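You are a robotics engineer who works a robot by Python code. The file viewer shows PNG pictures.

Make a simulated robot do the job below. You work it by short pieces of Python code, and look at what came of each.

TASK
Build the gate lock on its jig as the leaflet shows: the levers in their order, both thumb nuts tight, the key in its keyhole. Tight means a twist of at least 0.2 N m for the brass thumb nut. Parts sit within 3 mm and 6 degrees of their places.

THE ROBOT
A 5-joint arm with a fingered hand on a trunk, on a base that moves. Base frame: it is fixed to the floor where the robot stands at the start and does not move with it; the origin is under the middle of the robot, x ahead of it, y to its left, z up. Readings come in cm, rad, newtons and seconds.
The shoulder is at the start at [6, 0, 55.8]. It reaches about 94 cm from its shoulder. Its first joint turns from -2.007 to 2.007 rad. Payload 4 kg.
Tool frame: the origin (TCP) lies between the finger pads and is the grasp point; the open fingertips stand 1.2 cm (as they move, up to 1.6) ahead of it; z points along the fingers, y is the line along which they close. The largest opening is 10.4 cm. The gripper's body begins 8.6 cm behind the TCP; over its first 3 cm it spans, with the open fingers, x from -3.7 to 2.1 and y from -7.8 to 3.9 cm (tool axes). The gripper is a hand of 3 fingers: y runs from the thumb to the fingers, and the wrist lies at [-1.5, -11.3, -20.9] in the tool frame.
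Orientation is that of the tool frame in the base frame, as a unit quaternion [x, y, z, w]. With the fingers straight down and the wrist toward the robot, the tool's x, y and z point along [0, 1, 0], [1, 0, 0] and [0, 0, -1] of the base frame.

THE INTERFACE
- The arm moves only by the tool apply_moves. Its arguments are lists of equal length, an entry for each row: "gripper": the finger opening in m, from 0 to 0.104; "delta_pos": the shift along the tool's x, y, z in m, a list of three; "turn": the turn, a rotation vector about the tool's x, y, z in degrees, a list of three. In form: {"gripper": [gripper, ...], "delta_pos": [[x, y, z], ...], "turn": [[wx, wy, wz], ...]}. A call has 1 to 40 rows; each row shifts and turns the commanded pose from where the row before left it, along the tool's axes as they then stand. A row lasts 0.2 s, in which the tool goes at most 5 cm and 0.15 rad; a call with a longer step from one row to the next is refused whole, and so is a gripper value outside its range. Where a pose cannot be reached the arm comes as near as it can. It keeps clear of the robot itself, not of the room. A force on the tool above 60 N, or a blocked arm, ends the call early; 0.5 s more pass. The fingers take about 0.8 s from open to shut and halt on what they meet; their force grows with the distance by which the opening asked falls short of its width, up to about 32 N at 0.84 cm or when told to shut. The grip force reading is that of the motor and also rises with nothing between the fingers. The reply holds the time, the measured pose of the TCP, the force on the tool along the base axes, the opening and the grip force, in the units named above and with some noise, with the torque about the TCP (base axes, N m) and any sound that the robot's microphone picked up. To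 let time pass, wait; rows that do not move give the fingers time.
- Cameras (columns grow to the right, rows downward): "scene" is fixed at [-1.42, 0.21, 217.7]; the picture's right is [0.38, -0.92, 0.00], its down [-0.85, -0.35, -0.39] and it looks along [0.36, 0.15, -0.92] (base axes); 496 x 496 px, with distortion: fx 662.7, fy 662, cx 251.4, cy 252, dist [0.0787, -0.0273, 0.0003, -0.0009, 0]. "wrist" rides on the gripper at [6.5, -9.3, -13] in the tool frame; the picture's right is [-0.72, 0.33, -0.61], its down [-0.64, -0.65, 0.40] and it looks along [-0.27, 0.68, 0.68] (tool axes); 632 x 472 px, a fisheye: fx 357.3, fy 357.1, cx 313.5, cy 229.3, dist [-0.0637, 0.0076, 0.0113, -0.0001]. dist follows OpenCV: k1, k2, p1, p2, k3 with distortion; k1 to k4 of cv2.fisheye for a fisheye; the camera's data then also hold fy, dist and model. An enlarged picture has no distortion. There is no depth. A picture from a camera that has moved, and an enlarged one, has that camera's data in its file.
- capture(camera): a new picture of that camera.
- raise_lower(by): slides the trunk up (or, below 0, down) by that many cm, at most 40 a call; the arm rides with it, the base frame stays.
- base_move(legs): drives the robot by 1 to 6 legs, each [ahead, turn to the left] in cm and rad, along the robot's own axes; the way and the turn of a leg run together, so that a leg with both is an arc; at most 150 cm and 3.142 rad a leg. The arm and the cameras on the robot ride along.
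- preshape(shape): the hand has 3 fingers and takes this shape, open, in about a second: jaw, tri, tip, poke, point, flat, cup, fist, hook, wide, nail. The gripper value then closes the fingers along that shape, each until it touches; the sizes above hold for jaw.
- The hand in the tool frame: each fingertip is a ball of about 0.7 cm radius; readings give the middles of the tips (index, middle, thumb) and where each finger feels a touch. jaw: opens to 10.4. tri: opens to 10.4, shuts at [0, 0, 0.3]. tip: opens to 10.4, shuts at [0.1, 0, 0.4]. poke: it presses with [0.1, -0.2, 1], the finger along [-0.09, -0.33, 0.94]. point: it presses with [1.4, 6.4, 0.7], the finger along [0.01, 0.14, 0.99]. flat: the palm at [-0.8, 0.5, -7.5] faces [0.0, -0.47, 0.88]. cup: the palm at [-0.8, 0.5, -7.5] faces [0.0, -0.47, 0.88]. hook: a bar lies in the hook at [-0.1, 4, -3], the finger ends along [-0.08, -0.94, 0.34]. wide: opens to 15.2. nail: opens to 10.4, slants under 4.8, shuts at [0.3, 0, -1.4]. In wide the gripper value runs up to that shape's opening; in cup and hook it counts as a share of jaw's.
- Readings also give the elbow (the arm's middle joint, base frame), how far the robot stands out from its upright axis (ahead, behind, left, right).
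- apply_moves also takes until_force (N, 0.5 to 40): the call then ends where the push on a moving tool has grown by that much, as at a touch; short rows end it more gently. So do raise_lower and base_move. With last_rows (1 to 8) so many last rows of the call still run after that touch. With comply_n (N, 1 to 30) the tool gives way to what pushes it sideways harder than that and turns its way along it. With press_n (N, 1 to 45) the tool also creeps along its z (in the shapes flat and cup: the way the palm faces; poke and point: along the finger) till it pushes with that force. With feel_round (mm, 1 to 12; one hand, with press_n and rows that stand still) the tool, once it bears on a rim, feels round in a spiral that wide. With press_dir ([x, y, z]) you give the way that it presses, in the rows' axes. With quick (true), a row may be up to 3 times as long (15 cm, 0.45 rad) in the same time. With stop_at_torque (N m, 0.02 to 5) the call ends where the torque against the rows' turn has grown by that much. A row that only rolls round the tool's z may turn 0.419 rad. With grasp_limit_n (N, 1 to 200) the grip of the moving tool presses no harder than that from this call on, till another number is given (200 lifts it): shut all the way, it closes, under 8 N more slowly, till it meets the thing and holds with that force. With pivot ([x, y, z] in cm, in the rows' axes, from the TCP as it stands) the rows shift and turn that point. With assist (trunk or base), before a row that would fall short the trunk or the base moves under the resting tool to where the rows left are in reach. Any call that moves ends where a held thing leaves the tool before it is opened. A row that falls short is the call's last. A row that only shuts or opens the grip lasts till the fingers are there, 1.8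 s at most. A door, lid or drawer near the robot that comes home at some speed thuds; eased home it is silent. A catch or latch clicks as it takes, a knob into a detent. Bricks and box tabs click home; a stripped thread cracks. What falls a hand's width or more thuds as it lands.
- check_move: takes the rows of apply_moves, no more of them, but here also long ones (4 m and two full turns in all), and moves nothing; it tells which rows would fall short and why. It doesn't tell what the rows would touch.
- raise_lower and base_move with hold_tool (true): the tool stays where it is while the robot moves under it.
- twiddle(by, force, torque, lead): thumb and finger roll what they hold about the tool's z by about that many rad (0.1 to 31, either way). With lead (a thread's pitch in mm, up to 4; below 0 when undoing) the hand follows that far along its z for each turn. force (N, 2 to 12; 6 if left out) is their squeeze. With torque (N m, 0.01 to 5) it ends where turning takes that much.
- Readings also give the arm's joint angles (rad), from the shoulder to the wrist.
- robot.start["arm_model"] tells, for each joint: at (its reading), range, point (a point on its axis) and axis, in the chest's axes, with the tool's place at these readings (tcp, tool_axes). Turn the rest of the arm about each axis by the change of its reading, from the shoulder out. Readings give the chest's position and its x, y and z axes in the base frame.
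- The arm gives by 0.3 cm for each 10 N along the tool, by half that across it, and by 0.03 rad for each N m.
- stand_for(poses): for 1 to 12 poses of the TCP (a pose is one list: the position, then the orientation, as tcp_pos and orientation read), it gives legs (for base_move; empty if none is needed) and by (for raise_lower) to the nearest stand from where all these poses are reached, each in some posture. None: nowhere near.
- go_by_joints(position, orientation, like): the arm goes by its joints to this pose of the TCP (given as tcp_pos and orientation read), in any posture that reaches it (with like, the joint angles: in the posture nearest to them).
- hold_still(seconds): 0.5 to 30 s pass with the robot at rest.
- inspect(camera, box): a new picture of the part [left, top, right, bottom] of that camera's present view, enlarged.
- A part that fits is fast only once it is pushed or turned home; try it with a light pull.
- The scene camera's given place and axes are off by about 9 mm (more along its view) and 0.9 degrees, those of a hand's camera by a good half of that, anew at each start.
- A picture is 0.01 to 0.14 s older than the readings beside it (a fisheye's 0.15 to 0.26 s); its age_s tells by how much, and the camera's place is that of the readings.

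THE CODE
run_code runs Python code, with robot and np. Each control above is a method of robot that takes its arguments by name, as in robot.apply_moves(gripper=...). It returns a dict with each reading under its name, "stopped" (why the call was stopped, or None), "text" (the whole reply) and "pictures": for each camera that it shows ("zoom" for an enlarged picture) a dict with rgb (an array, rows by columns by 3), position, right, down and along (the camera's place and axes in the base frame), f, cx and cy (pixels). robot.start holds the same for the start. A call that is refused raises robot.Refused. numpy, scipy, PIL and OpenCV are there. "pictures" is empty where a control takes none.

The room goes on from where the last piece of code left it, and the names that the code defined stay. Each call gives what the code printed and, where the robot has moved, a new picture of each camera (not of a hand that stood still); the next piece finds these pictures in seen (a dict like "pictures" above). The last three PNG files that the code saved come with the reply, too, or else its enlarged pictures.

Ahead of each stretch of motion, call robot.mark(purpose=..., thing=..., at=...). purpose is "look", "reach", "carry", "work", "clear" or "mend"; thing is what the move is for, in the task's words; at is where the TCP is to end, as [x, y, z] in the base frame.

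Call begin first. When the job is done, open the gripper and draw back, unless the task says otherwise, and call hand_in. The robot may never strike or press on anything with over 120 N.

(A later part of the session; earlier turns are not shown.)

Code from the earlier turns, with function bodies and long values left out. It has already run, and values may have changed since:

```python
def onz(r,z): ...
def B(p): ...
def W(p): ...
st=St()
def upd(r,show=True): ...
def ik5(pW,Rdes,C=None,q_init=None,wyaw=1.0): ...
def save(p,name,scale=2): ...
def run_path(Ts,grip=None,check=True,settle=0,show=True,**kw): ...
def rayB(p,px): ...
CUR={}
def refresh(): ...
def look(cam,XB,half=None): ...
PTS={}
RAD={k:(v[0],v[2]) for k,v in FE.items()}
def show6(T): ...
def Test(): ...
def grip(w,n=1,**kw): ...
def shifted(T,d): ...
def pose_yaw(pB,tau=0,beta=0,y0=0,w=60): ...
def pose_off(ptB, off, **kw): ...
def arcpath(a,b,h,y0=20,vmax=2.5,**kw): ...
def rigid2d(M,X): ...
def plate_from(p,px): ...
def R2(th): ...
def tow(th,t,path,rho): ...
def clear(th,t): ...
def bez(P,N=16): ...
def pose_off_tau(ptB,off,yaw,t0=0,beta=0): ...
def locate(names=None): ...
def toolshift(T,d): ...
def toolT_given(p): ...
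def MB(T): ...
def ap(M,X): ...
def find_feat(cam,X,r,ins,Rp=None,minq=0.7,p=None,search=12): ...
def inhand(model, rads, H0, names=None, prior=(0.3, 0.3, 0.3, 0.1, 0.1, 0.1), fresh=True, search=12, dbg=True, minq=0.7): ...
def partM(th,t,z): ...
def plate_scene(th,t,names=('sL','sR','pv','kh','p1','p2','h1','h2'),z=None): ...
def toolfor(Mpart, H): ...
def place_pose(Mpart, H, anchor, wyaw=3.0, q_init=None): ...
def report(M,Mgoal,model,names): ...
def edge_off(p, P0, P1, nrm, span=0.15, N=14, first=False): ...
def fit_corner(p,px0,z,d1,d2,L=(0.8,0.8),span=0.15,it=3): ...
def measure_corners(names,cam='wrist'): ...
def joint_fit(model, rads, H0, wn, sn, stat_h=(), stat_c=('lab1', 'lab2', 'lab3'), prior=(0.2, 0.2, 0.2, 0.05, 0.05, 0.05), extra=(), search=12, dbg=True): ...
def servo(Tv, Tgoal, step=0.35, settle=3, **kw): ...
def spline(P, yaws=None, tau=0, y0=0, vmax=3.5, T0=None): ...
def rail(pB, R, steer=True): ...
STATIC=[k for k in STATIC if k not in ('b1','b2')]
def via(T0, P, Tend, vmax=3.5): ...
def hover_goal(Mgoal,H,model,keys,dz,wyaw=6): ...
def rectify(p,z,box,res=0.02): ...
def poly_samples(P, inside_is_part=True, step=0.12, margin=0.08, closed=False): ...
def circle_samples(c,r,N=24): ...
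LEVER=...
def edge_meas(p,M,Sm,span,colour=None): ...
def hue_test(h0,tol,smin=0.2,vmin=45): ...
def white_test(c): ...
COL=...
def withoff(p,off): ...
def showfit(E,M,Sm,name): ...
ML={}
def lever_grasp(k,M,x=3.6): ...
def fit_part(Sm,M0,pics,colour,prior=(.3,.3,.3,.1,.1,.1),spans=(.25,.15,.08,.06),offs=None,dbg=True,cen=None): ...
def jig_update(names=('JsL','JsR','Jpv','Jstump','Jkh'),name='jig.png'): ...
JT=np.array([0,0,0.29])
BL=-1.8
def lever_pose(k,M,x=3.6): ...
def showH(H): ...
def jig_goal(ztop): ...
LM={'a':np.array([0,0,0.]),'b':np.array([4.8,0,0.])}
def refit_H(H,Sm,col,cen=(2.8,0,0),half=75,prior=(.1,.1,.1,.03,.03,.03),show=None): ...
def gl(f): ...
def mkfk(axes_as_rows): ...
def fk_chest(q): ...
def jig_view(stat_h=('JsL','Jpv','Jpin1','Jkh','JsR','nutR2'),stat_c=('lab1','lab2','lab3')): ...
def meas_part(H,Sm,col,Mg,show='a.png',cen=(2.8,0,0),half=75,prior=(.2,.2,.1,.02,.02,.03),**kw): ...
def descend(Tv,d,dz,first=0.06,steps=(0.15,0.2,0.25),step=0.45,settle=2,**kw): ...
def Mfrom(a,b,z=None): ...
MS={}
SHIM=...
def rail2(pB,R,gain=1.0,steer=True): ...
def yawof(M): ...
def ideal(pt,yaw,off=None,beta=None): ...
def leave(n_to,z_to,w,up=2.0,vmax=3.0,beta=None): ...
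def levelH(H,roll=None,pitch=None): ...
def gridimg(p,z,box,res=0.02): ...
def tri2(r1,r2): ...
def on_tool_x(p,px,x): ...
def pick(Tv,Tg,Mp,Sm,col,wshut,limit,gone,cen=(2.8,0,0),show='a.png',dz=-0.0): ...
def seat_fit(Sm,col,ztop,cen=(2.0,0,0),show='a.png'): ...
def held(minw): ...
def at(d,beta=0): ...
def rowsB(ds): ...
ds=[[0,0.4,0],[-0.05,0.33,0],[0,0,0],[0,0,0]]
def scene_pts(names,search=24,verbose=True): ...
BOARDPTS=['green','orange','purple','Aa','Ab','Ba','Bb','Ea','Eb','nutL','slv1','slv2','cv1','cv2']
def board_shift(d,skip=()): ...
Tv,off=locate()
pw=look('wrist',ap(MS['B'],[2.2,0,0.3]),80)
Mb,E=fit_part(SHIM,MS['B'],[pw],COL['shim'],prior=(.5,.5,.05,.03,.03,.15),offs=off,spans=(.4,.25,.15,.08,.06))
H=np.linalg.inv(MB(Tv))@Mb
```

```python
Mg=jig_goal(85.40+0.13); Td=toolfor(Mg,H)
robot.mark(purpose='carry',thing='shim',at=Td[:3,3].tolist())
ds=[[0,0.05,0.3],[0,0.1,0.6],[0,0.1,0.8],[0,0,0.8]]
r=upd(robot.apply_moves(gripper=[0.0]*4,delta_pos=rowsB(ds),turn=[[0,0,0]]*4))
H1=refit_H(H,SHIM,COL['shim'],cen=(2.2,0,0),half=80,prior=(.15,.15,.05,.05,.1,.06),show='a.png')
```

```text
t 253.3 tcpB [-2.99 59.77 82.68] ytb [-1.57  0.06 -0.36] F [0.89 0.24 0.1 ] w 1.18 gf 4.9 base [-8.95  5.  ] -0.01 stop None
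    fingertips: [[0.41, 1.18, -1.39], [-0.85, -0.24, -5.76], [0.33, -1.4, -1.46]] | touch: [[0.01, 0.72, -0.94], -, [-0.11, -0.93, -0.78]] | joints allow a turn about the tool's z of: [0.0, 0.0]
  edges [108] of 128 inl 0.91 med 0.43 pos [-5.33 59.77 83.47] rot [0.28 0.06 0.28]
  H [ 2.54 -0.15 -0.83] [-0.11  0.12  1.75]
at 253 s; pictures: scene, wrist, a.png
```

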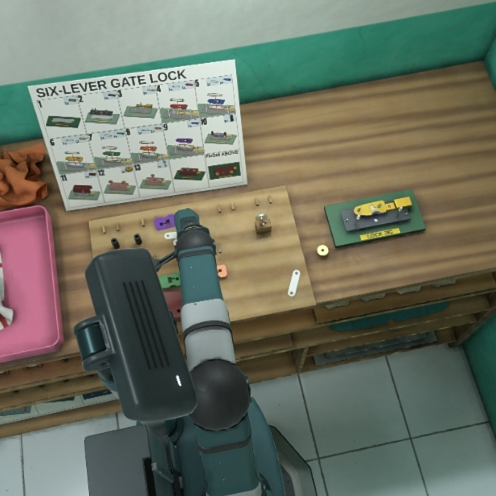

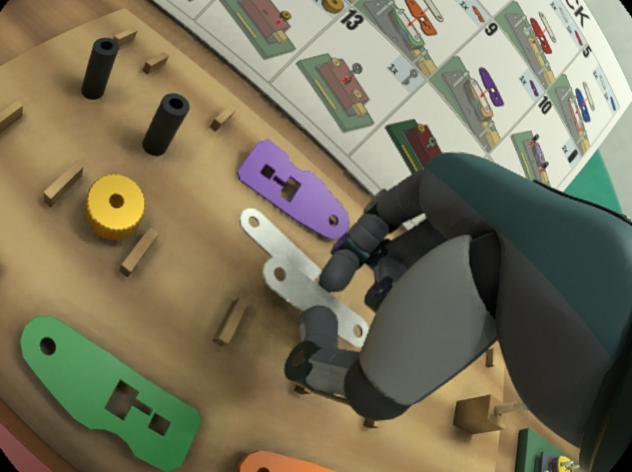

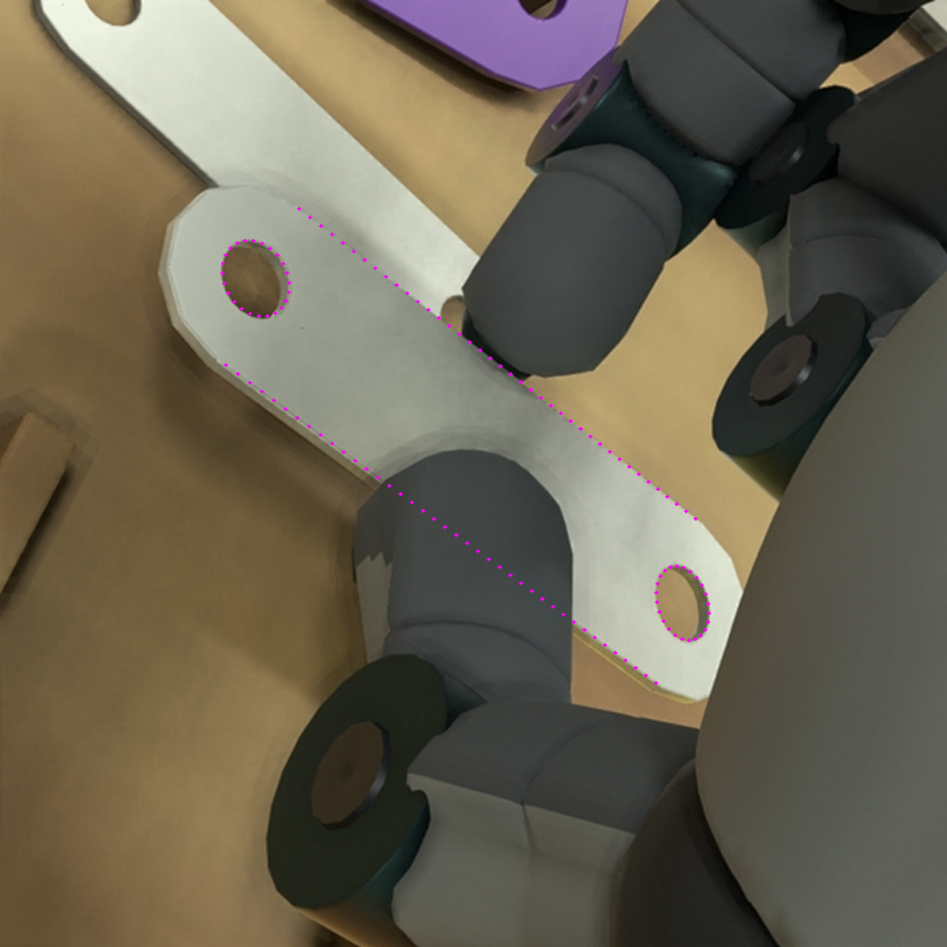

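```python
Ta=Test(); p=B(Ta[:3,3]); Te=pose_yaw(np.array([p[0],59.1,89.1]),tau=0,beta=0)
r=run_path(via(Ta,[],Te,vmax=1.8))
H=refit_H(H1,SHIM,COL['shim'],cen=(2.2,0,0),half=80,prior=(.1,.1,.05,.03,.05,.05))
Td=toolfor(Mg,levelH(H,roll=0))
r=rail2(B(Td[:3,3]),Td[:3,:3])
H=refit_H(H,SHIM,COL['shim'],cen=(2.2,0,0),half=80,prior=(.1,.1,.05,.03,.05,.05),show='b.png')
if st.fitq[0]>60:
    Th=hover_goal(Mg,levelH(H,roll=0),LM,['a','b'],0.36); print(show6(Th))
    r=run_path(via(Test(),[],Th,vmax=1.6),settle=3)
    Tv,M,H2=meas_part(H,SHIM,COL['shim'],Mg,cen=(2.2,0,0),half=80,prior=(.2,.2,.1,.03,.03,.03))
```

```text
t 254.7 tcpB [-3.11 59.24 89.12] ytb [-1.57 -0.05  0.1 ] F [-0.69  0.59 -0.4 ] w 1.18 gf 4.9 base [-8.96  5.  ] -0.01 stop None
    fingertips: [[0.41, 1.18, -1.39], [-0.85, -0.24, -5.76], [0.33, -1.4, -1.46]] | touch: [[-0.08, 0.67, -0.86], -, [-0.13, -0.87, -0.85]] | joints allow a turn about the tool's z of: [0.0, 0.0]
  edges [106] of 128 inl 0.91 med 0.42 pos [-5.46 59.06 89.89] rot [-0.11 -0.25 -0.23]
  H [ 2.54 -0.13 -0.81] [ 0.02 -0.25  1.27]
  rail 42.69 0.0 (np.float64(42.69), np.float64(42.78))
t 257.4 tcpB [39.87 58.99 89.11] ytb [-1.57 -0.01  0.26] F [-0.05  0.28 -0.3 ] w 0.99 gf 5.4 base [33.82  5.04] -0.13 stop None
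    fingertips: [[0.3, 1.18, -1.28], [-0.85, -0.24, -5.76], [0.14, -1.38, -1.45]] | touch: [[-0.14, 0.65, -0.71], -, [-0.24, -0.79, -0.63]]
  edges [102] of 128 inl 0.91 med 0.24 pos [37.35 58.81 89.83] rot [-0.3  -0.88  3.53]
  H [ 2.48 -0.38 -0.78] [-0.1 -0.8  5.1]
[38.21 59.19 85.17 -4.23  2.98  0.25]
t 258.6 tcpB [38.17 59.25 85.13] ytb [-4.33  3.11  0.34] F [-0.05  0.64 -0.3 ] w 0.99 gf 5.5 base [33.83  5.04] -0.13 stop None
    mean force: [0.22, 0.23, -0.31] | fingertips: [[0.3, 1.18, -1.28], [-0.85, -0.24, -5.76], [0.14, -1.38, -1.45]] | touch: [[-0.15, 0.67, -0.65], -, [-0.19, -0.89, -0.7]] | joints allow a turn about the tool's z of: [0.0, 0.0]
  jig ['lab1', 'lab2', 'JsL', 'Jpin1', 'JsR', 'nutR2'] res 0.67 vision [38.14 59.32 85.05 -4.24  3.18  0.15] est [38.19 59.26 85.14 -4.4   3.12  0.3 ]
  edges [102, 58] of 128 inl 0.93 med 0.4 pos [35.71 59.19 85.87] rot [0.54 1.75 0.54]
  part rot [0.54 1.75 0.54] goal yaw 0.83 {'a': [-0.041, 0.188, 0.343], 'b': [-0.043, 0.164, 0.196]}
  H [ 2.45 -0.31 -0.68] [ 0.42 -1.43  4.79]
at 259 s; pictures: scene, wrist, b.png, a.png
```

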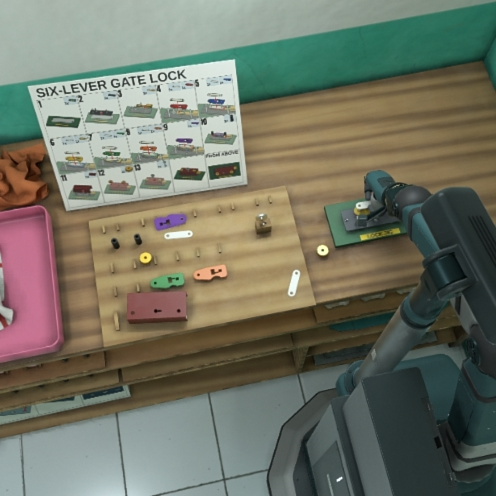

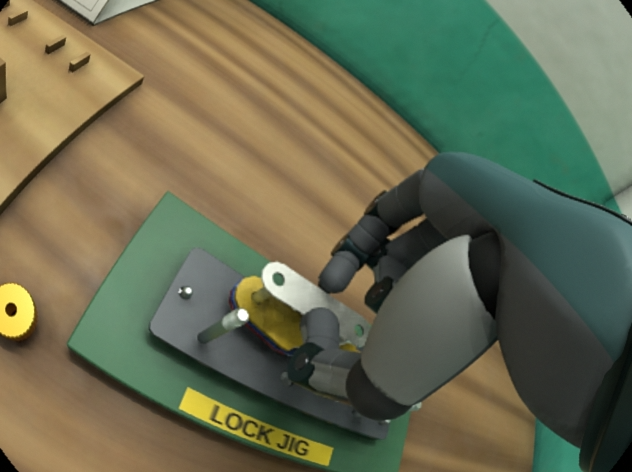

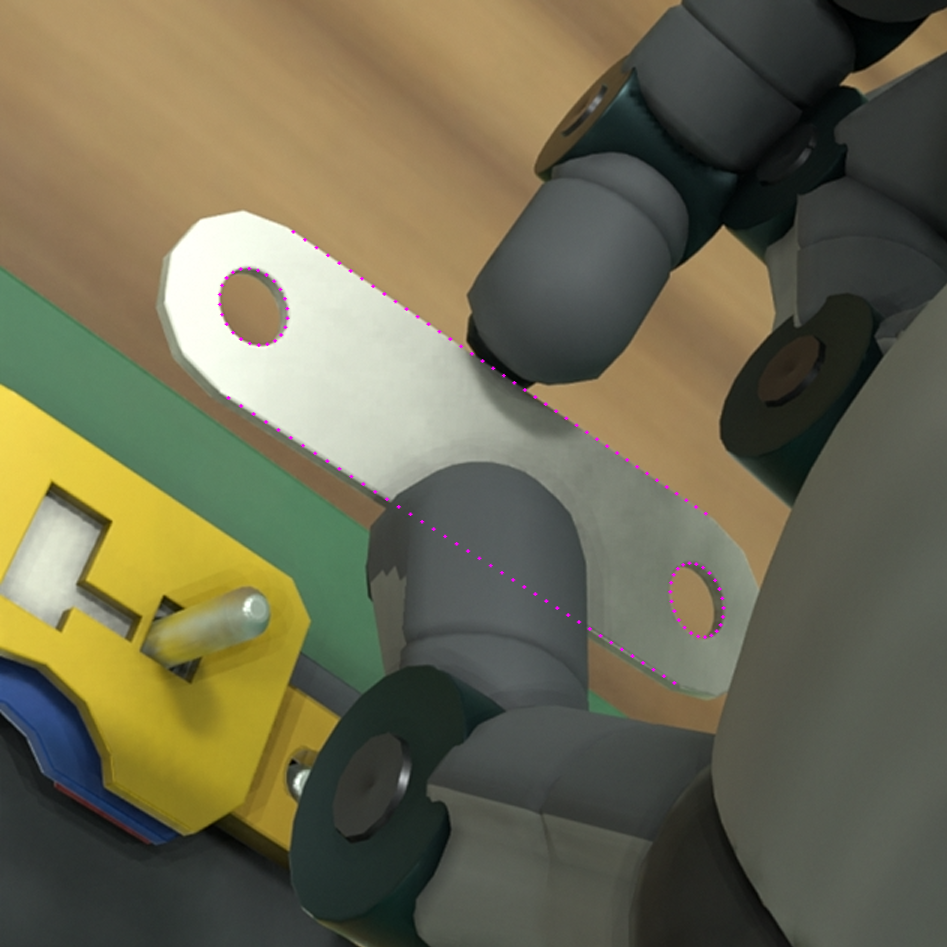

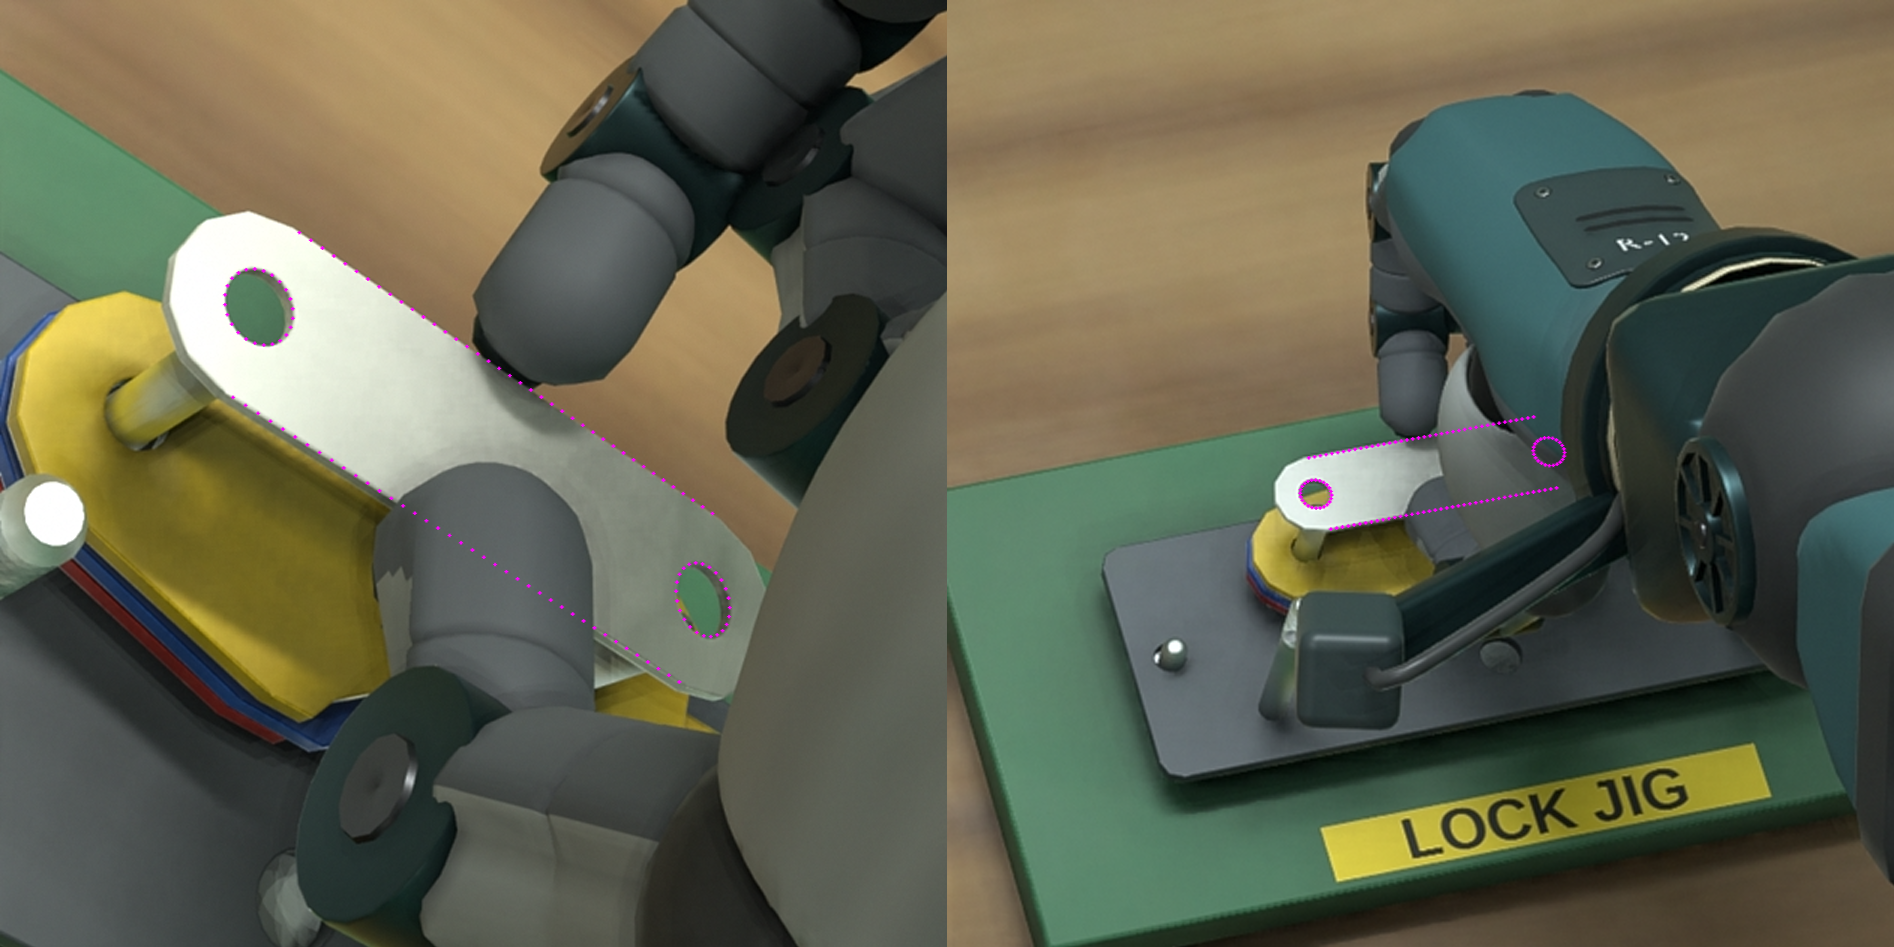

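```python
r=servo(Tv,shifted(Tv,[0.04,-0.175,-0.08]),settle=3)
Tv,M,H2=meas_part(H2,SHIM,COL['shim'],Mg,cen=(2.2,0,0),half=80,prior=(.2,.2,.1,.03,.03,.03))
```

```text
t 259.5 tcpB [38.22 58.99 85.  ] ytb [-4.33  3.11  0.34] F [ 0.76  0.57 -0.5 ] w 0.99 gf 4.7 base [33.84  5.04] -0.13 stop None
    mean force: [0.27, -0.31, 0.07] | fingertips: [[0.3, 1.18, -1.28], [-0.85, -0.24, -5.76], [0.14, -1.38, -1.45]] | touch: [[-0.09, 0.71, -0.7], -, [-0.19, -0.92, -0.75]] | joints allow a turn about the tool's z of: [0.0, 0.0]
  jig ['lab1', 'lab2', 'JsL', 'Jpin1'] res 0.26 vision [38.23 59.09 84.93 -4.28  3.08  0.17] est [38.26 59.02 85.03 -4.42  3.05  0.35]
  edges [102, 60] of 128 inl 0.93 med 0.28 pos [35.82 59.   85.69] rot [0.88 1.35 0.25]
  part rot [0.88 1.35 0.25] goal yaw 0.83 {'a': [0.065, -0.007, 0.158], 'b': [0.064, -0.056, 0.045]}
  H [ 2.44 -0.27 -0.63] [ 0.81 -1.73  4.54]
at 260 s; pictures: scene, wrist, a.png
```

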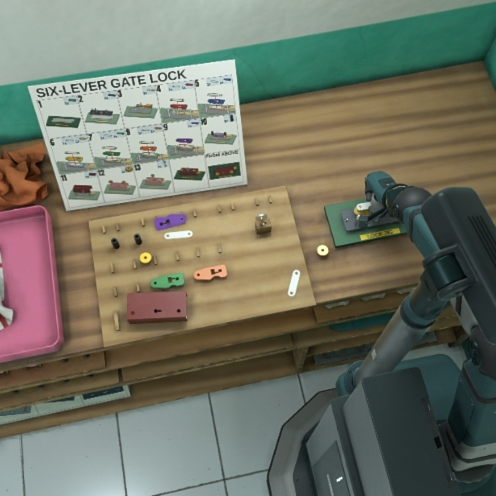

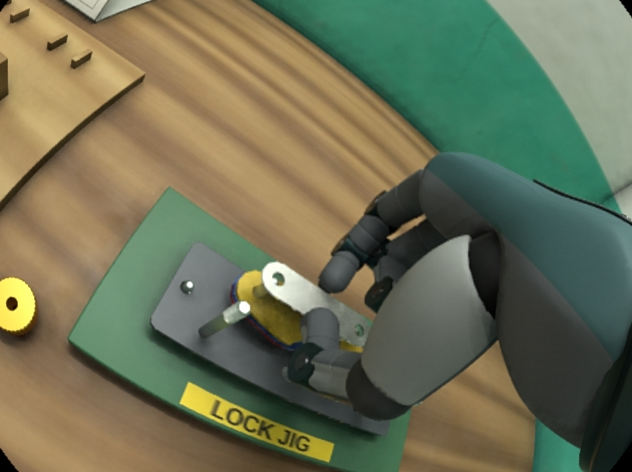

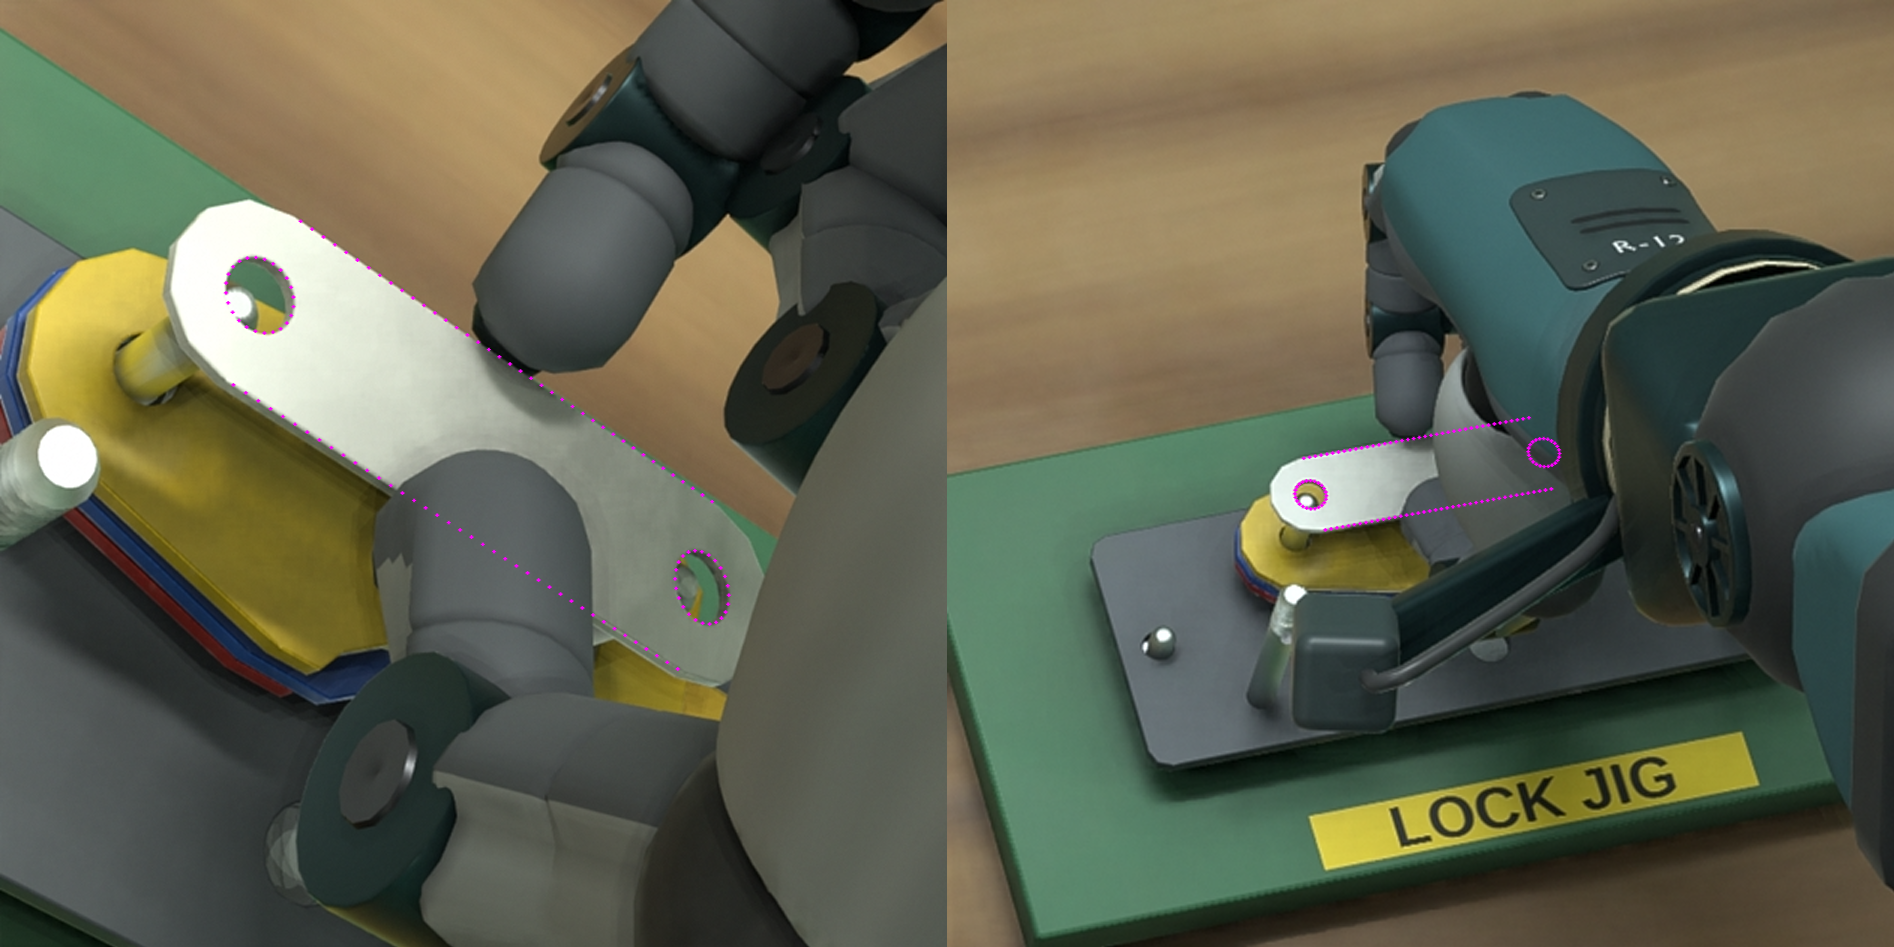

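```python
r=descend(Tv,[-0.05,0.02],1.5,first=0.08,until_force=2.5)
Tv,M=seat_fit(SHIM,COL['shim'],84.1,cen=(2.2,0,0))
```

```text
t 261.4 tcpB [38.15 58.98 83.76] ytb [-4.33  3.11  0.34] F [-0.   -0.36 -0.1 ] w 0.98 gf 4.7 base [33.84  5.04] -0.14 stop None
    mean force: [0.31, -0.53, -0.06] | fingertips: [[0.3, 1.18, -1.28], [-0.85, -0.24, -5.76], [0.4, -1.33, -1.36]] | touch: [[-0.12, 0.6, -0.73], -, [-0.05, -0.89, -0.75]] | joints allow a turn about the tool's z of: [0.0, 0.0]
  jig ['lab1', 'lab2', 'JsL', 'Jpin1', 'JsR'] res 0.38 vision [38.15 59.09 83.49 -4.26  3.09  0.14] est [38.19 58.96 83.63 -4.4   3.12  0.36]
  part rot [ 0.46  0.36 -0.59] goal yaw 0.83 {'a': [-0.024, 0.021, 84.223], 'b': [-0.024, -0.098, 84.193]}
at 261 s; pictures: scene, wrist, a.png
```

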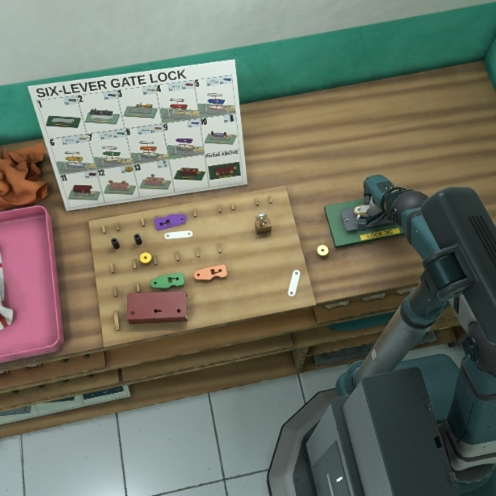

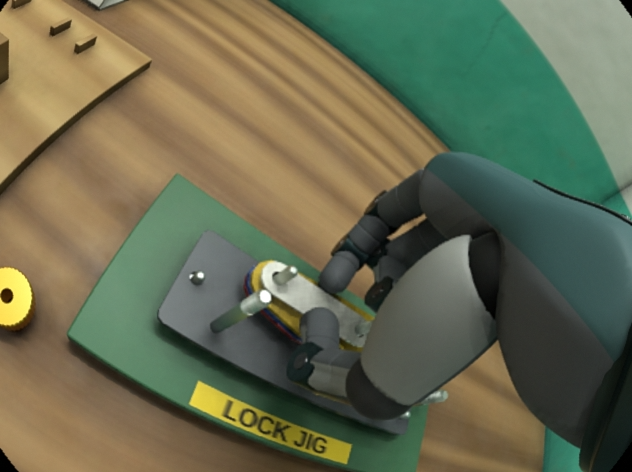

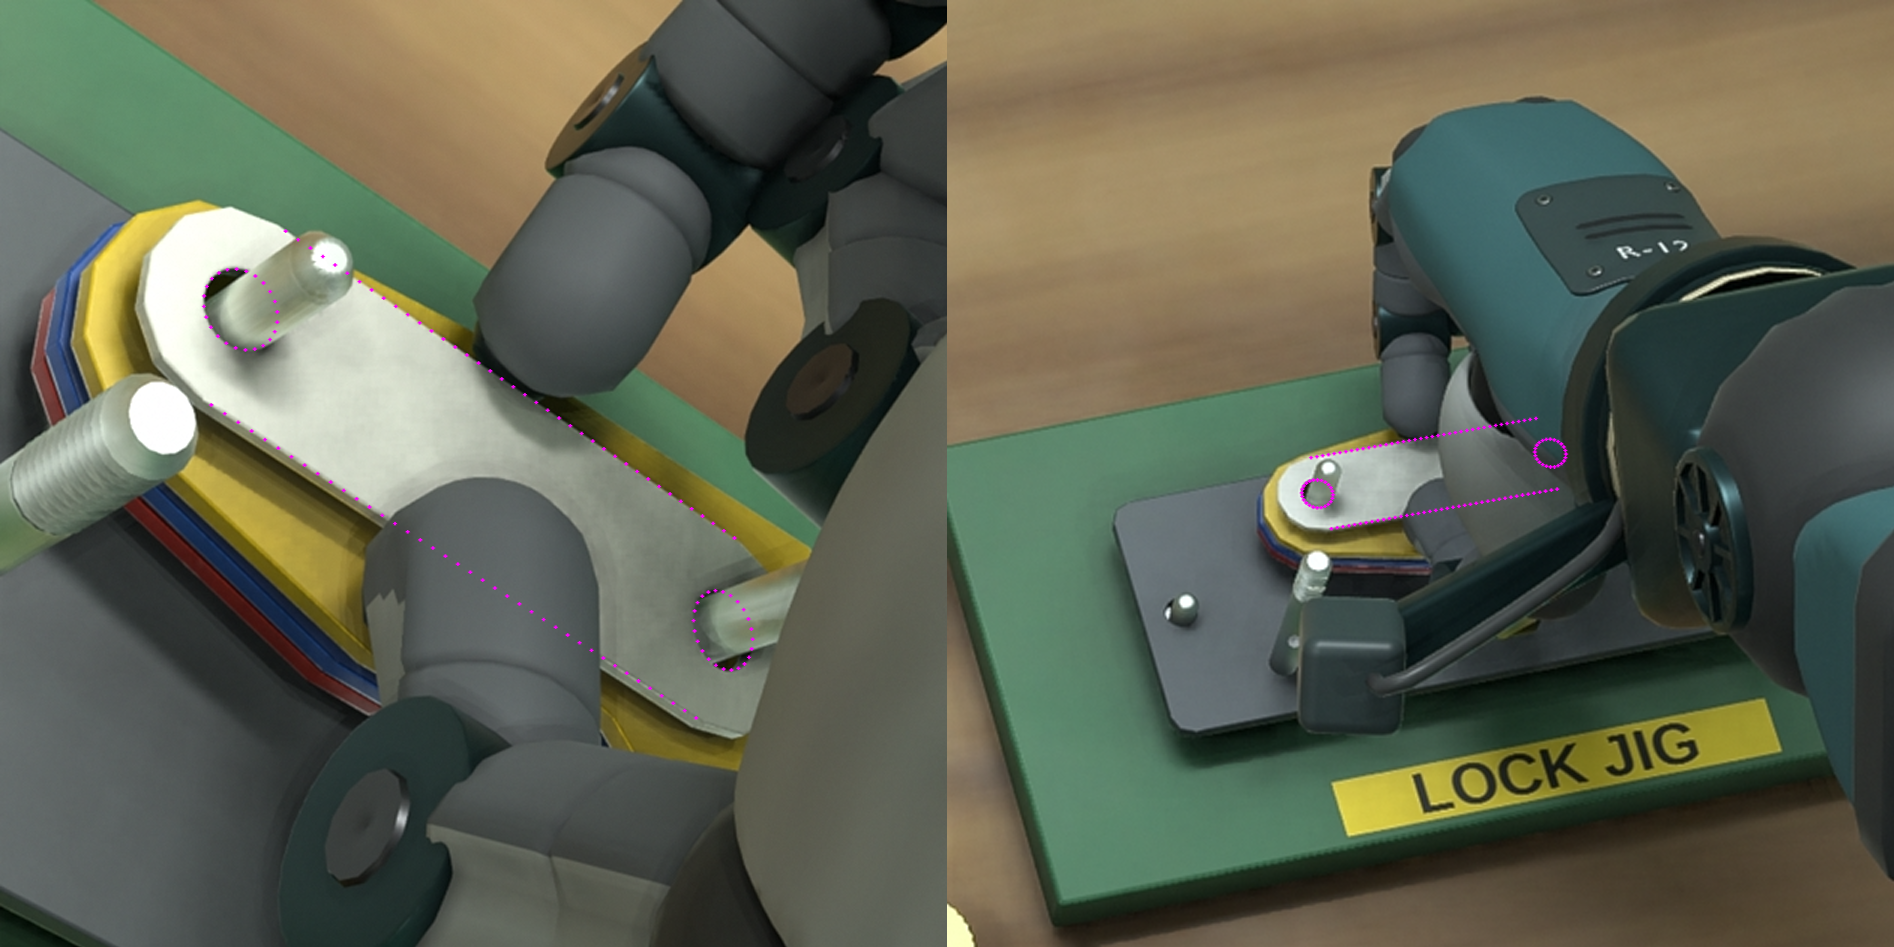

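```python
robot.mark(purpose='clear',thing='shim',at=(st.r['tcp_pos']+np.array([0,0,4.])).tolist())
r=grip(0.018)
gp=lever_grasp('green',ML['green'],3.6); Ti=ideal(gp,yawof(ML['green']))
Ta=Test(); p=B(Ta[:3,3]); Te=pose_yaw(np.array([p[0],B(Ti[:3,3])[1]+0.8,89.0]),tau=0,beta=BL)
r=run_path(via(Ta,[p+[0,0,2.2],p+[0,-0.8,4.0]],Te,vmax=2.6),grip=0.018)
robot.mark(purpose='reach',thing='green lever',at=Ti[:3,3].tolist())
r=rail2(B(Ti[:3,3]),Ti[:3,:3])
jig_update()
r=upd(robot.preshape(shape='jaw'))
Tg=pose_off(gp,JT,beta=BL); print(show6(Tg))
Ta=Test(); Th=shifted(Tg,[0,0.9,1.45])
r=run_path(via(Ta,[B(Th[:3,3])+[0,0,3.6],B(Th[:3,3])+[0,0,2.2]],Th,vmax=1.0),grip=0.030,settle=2)
Tv,off=locate()
```

```text
t 262.7 tcpB [38.15 59.01 83.77] ytb [-4.33  3.11  0.34] F [-0.   -0.36  1.  ] w 1.83 gf 0.1 base [33.84  5.04] -0.13 stop None
    mean force: [-0.04, -0.22, 0.0] | fingertips: [[0.26, 1.7, -1.34], [-0.9, -0.38, -4.76], [0.23, -1.72, -1.46]] | joints allow a turn about the tool's z of: [0.0, 0.0]
t 264.2 tcpB [38.22 52.64 88.97] ytb [ 0.28 -0.22 -2.05] F [-0.12 -0.53  0.8 ] w 1.9 gf 0.0 base [33.84  5.05] -0.13 stop None
    fingertips: [[0.23, 1.68, -1.39], [-0.91, -0.42, -4.71], [0.23, -1.72, -1.46]] | joints allow a turn about the tool's z of: [0.0, 0.0]
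  rail -46.32 0.0 (np.float64(-46.32), np.float64(-46.4))
t 266.8 tcpB [-8.46 52.71 88.89] ytb [ 0.64 -0.33 -1.85] F [-0.96  0.54  0.  ] w 1.9 gf 0.0 base [-12.57   4.84] 0.31 stop None
    fingertips: [[0.23, 1.68, -1.39], [-0.91, -0.42, -4.71], [0.23, -1.72, -1.46]]
   JsL [34.6  56.38 86.93] moved [ 0. -0.]
   JsR [44.22 56.43 86.93] moved [-0. -0.]
   Jpv [35.77 59.   85.38] moved [-0.  0.]
   Jstump [40.54 59.04 85.4 ] moved [ 0.01 -0.03]
   Jkh [39.4  56.61 82.32] moved [ 0. -0.]
t 267.7 tcpB [-8.33 52.64 88.81] ytb [ 0.64 -0.23 -1.8 ] F [0.67 0.63 0.3 ] w 9.9 gf 0.1 base [-12.41   4.78] 0.29 stop None
    fingertips: [[0.6, 5.73, 0.36], [-1.21, 5.21, 0.38], [0.17, -5.83, 0.27]]
[-8.09 51.82 82.05  0.19 -0.   -1.8 ]
t 269.9 tcpB [-7.95 52.75 83.55] ytb [ 0.28 -0.12 -1.74] F [ 0.22 -0.03  0.5 ] w 3.06 gf 0.2 base [-12.41   4.79] 0.3 stop None
    mean force: [-0.19, -0.01, 0.14] | fingertips: [[0.58, 2.19, 0.39], [-1.14, 2.16, 0.45], [-0.02, -2.23, 0.29]] | joints allow a turn about the tool's z of: [0.0, 0.0]
  loc 5 res 0.93 vision [-8.16 52.65 83.57  0.45  0.02 -1.97] est [-8.02 52.7  83.6   0.29 -0.07 -1.94]
at 270 s; pictures: scene, wrist, jig.png
```

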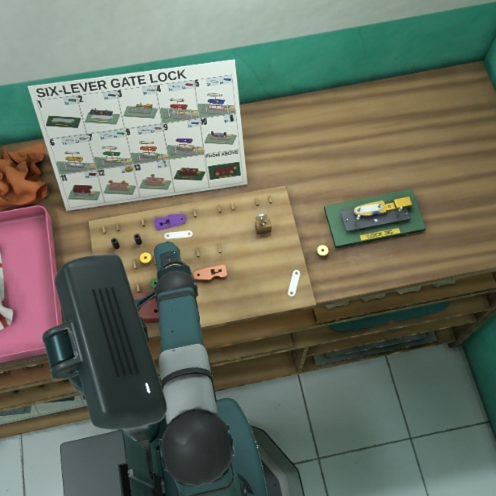

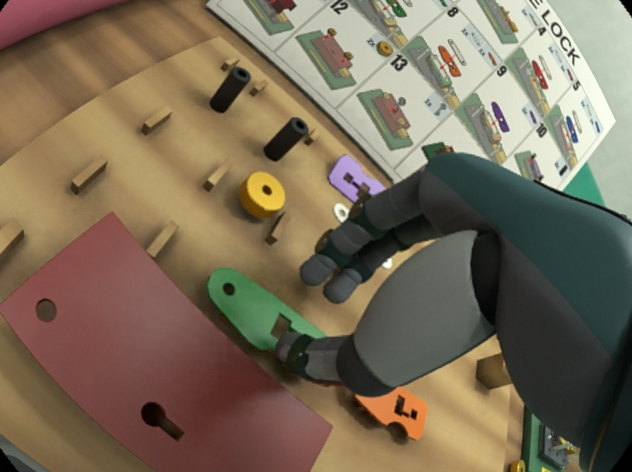

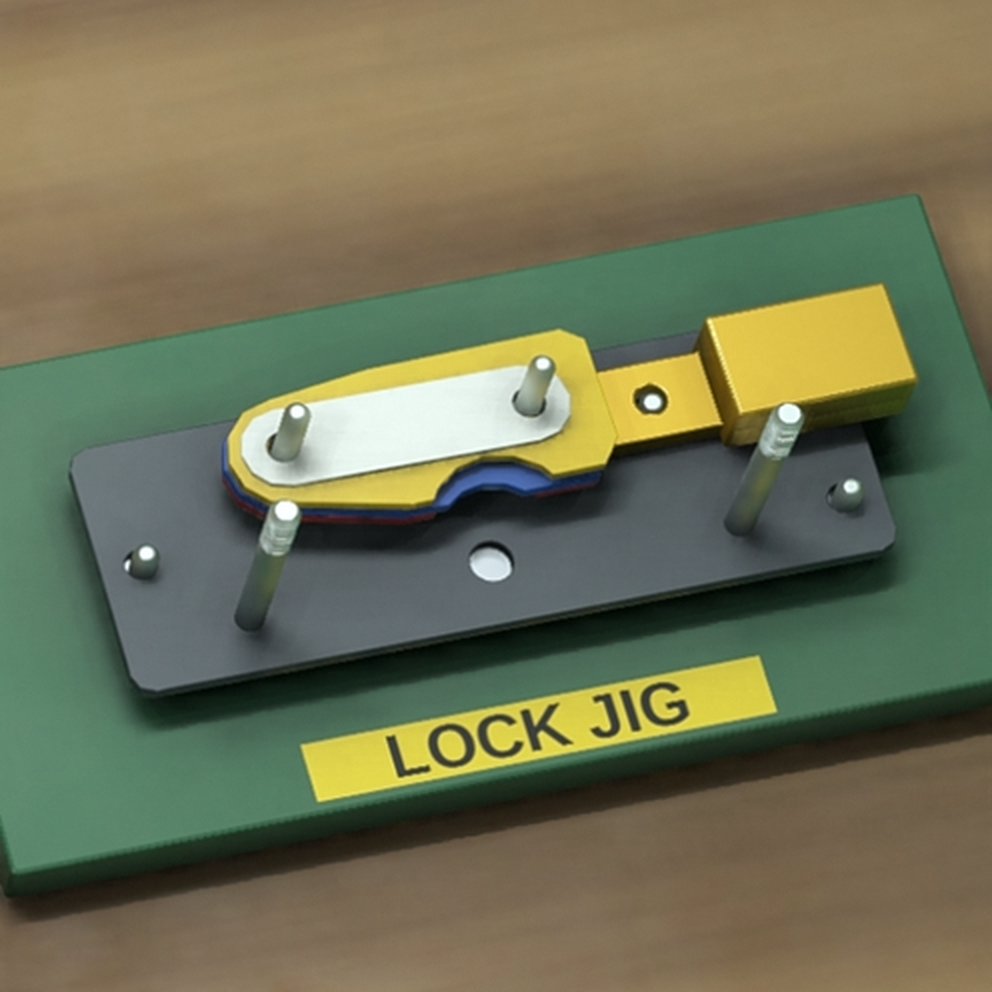

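```python
robot.mark(purpose='work',thing='cover',at=shifted(Tg,[0,-0.45,1.25])[:3,3].tolist())
q,Ta=ik5(Tv[:3,3],Tv[:3,:3],wyaw=1.0); Ta[:3,3]=Tv[:3,3]
r=run_path([Ta]+[shifted(Ta,d) for d in ([0.03,-0.2,-0.27],[0.05,-0.6,-0.3],[0.07,-1.0,-0.3],[0.07,-1.3,-0.3])],check=False,settle=1,until_force=3.5)
Tv,off=locate([k for k in STATIC if not k.startswith('cv')])
pw=withoff(CUR['wrist'],off)
o=scene_pts(['slv1','Ea','cv1'])
for k in ('cv1','cv2'):
    f=find_feat('wrist',PTS[k],*RAD[k],search=48)
    if f: X=onz(rayB(withoff(f[0],off),f[1]),PTS[k][2]); print(k,X,X-PTS[k])
save(look('wrist',ap(ML['green'],[3.0,-1.5,0.5]),110),'a.png')
```

```text
t 271.4 tcpB [-8.14 51.36 83.3 ] ytb [ 0.13 -0.12 -1.75] F [ 0.8  -0.07  1.6 ] w 2.85 gf 0.2 base [-12.4    4.78] 0.29 stop None
    fingertips: [[0.58, 2.19, 0.39], [-1.14, 2.16, 0.45], [-0.08, -2.28, 0.41]] | touch: [-, -, [0.07, -3.54, -0.83]] | joints allow a turn about the tool's z of: [0.0, 0.0]
  loc 4 res 0.88 vision [-8.06 51.37 83.28  0.33 -0.04 -1.79] est [-8.   51.36 83.28  0.22 -0.11 -1.71]
   slv1 (array([-18.9 ,  62.6 ,  84.08]), array([0.02, 0.01]))
   Ea (array([19.09, 48.16, 80.99]), array([-0.01, -0.07]))
   cv1 not seen
cv1 [-17.19  45.05  84.08] [-0.1  -0.18  0.  ]
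at 271 s; pictures: scene, wrist, a.png
```

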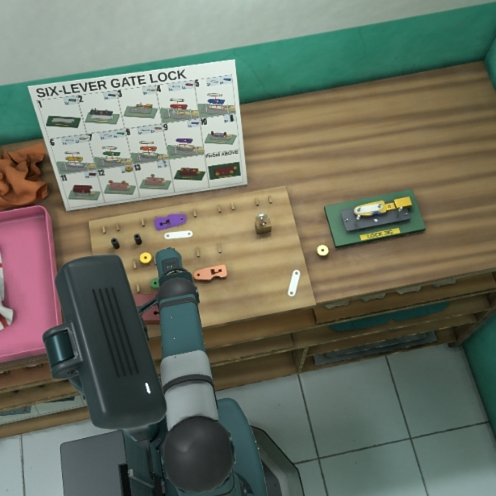

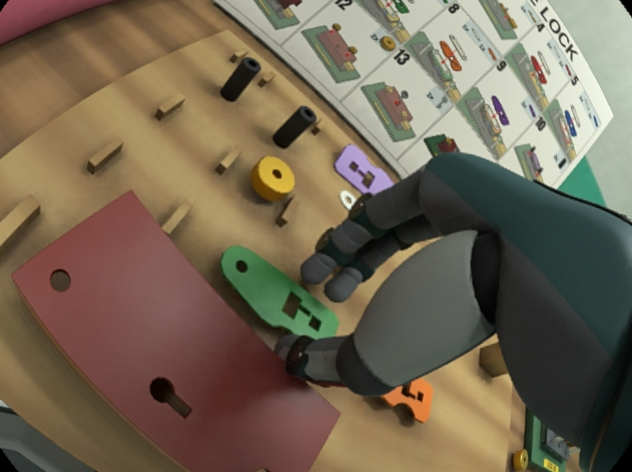

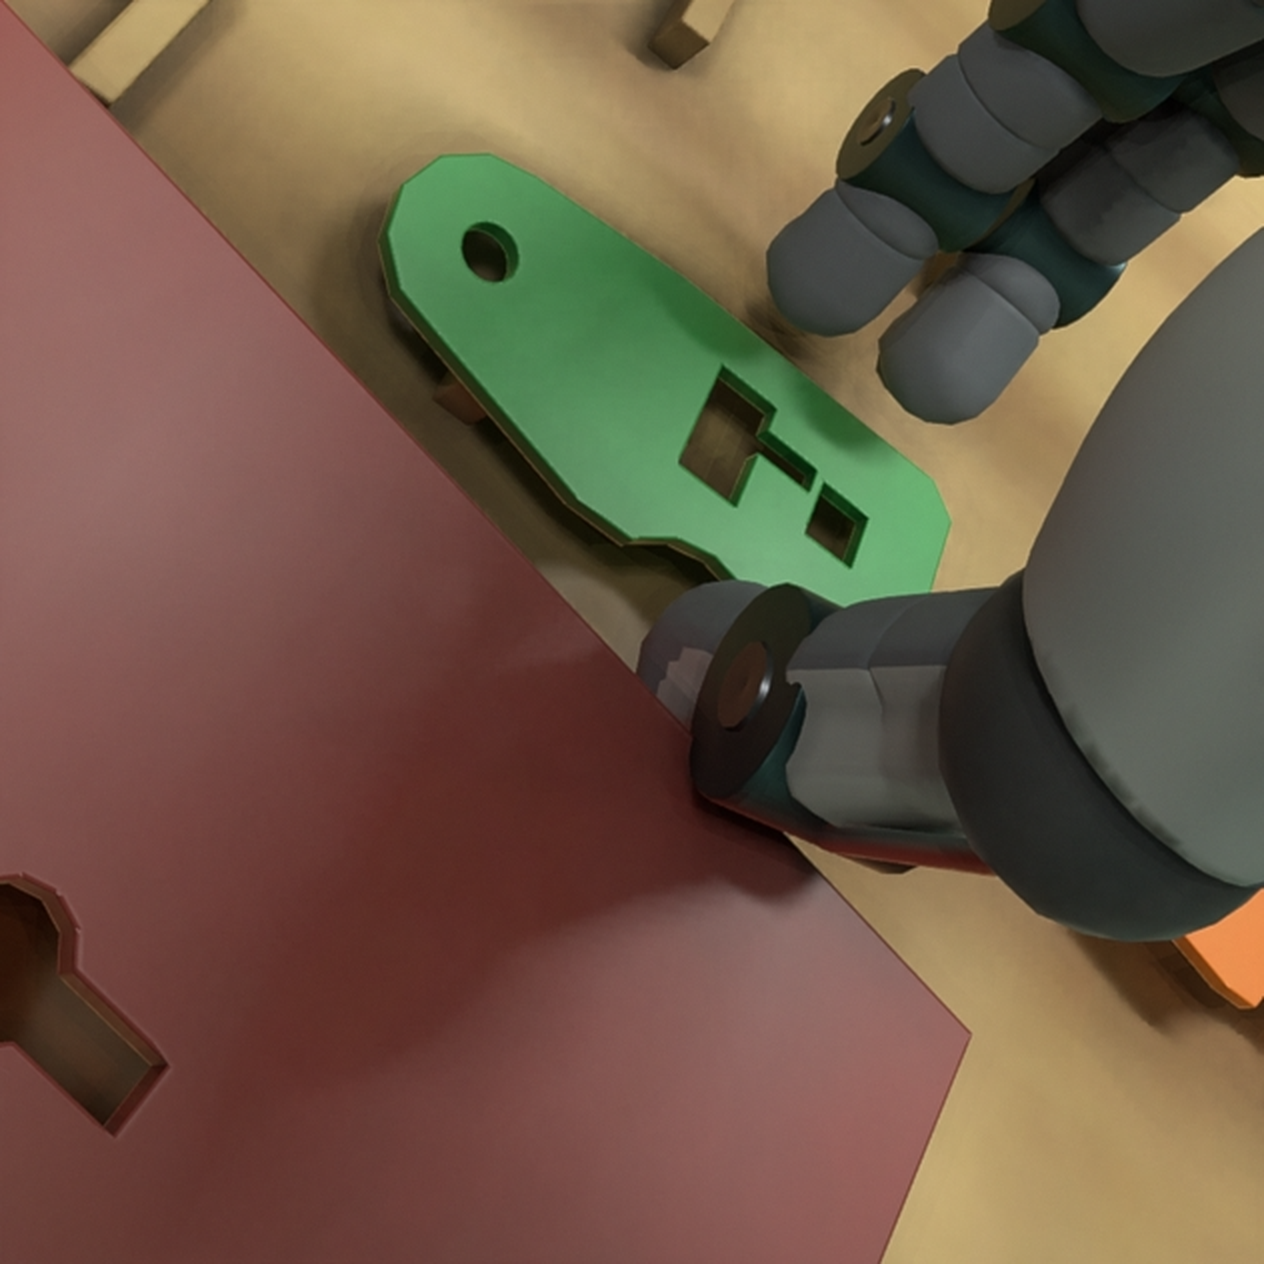

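```python
for k in ('cv1','cv2'): STATIC.remove(k)
robot.mark(purpose='reach',thing='green lever',at=Tg[:3,3].tolist())
d=B(Tg[:3,3])-B(Tv[:3,3])+[0,0.13,0]; print(d)
r=descend(Tv,d[:2],-d[2],first=0.05,steps=(0.3,0.4),step=0.3,settle=0,until_force=3)
assert B(np.array(r['tcp_pos']))[2]<82.4
r=upd(robot.apply_moves(gripper=[0.012]*2,delta_pos=[[0,0,0]]*2,turn=[[0,0,0]]*2,grasp_limit_n=8)); st.grip=0.012
STATIC.remove('green')
Tv,off=locate(); pw=look('wrist',ap(ML['green'],[2.8,0,0]),75)
M,E=fit_part(LEVER,ML['green'],[pw],COL['green'],prior=(.3,.3,.03,.01,.01,.1),offs=off); showfit(E,M,LEVER,'a.png')
H=np.linalg.inv(MB(Tv))@M; showH(H)
if held(1.8):
    Mg=jig_goal(85.40+0.22); Td=toolfor(Mg,H)
    robot.mark(purpose='carry',thing='green lever',at=Td[:3,3].tolist())
    Ta=Test(); p=B(Ta[:3,3]); Te=pose_yaw(np.array([p[0],53.9,88.8]),tau=0,beta=BL)
    r=run_path(via(Ta,[p+[0,0.1,0.8],p+[0,0.6,3.0]],Te,vmax=1.7),settle=0)
    H1=refit_H(H,LEVER,COL['green'],prior=(.1,.1,.03,.01,.01,.05),show='b.png')
```

```text
[-0.03  0.57 -1.23]
t 273.2 tcpB [-7.97 51.99 82.27] ytb [ 0.13 -0.12 -1.75] F [-0.08  0.42  1.7 ] w 2.9 gf 0.0 base [-12.41   4.77] 0.29 stop stopped in row 5: the force on the tool changed by as much as was asked; the commanded pose now lies on the row's line, as far along as the tool got
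    fingertips: [[0.58, 2.19, 0.39], [-1.14, 2.16, 0.45], [-0.08, -2.28, 0.41]] | touch: [-, -, [0.32, -2.58, 1.19]] | joints allow a turn about the tool's z of: [0.0, 0.0] | stopped in row 5: the force on the tool changed by as much as was asked; the commanded pose now lies on the row's line, as far along as the tool got
t 274.2 tcpB [-7.96 51.97 82.22] ytb [ 0.13 -0.17 -1.64] F [-0.53 -0.24  0.6 ] w 2.2 gf 7.7 base [-12.41   4.77] 0.3 stop None
    mean force: [-0.25, -0.28, 1.26] | fingertips: [[0.59, 1.73, 0.42], [-1.09, 1.81, 0.46], [-0.06, -1.79, 0.26]] | touch: [[0.59, 1.35, 0.39], [-1.11, 1.33, 0.45], [-0.05, -1.31, 0.27]] | joints allow a turn about the tool's z of: [0.0, 0.0]
  loc 3 res 0.38 vision [-8.07 51.91 82.18  0.34 -0.13 -1.95] est [-7.92 51.96 82.18  0.16 -0.11 -1.71]
  edges [128] of 162 inl 0.8 med 0.41 pos [-11.69  51.85  81.88] rot [-0.44  0.08  0.8 ]
  H [ 3.62 -0.05  0.29] [-2.38  0.22  0.46]
t 275.8 tcpB [-8.05 53.96 88.84] ytb [ 0.13 -0.17 -1.64] F [-0.21  0.75  0.3 ] w 2.23 gf 7.9 base [-12.41   4.77] 0.3 stop None
    fingertips: [[0.59, 1.73, 0.42], [-1.17, 1.73, 0.25], [-0.06, -1.79, 0.26]] | touch: [[0.64, 1.31, 0.42], [-1.06, 1.25, 0.31], [-0.01, -1.29, 0.32]] | joints allow a turn about the tool's z of: [0.0, 0.0]
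  edges [118] of 162 inl 0.66 med 0.81 pos [-11.63  53.93  88.59] rot [-1.18 -0.05  1.93]
  H [ 3.64 -0.09  0.31] [-2.94  0.19  1.65]
at 276 s; pictures: scene, wrist, a.png, b.png
```

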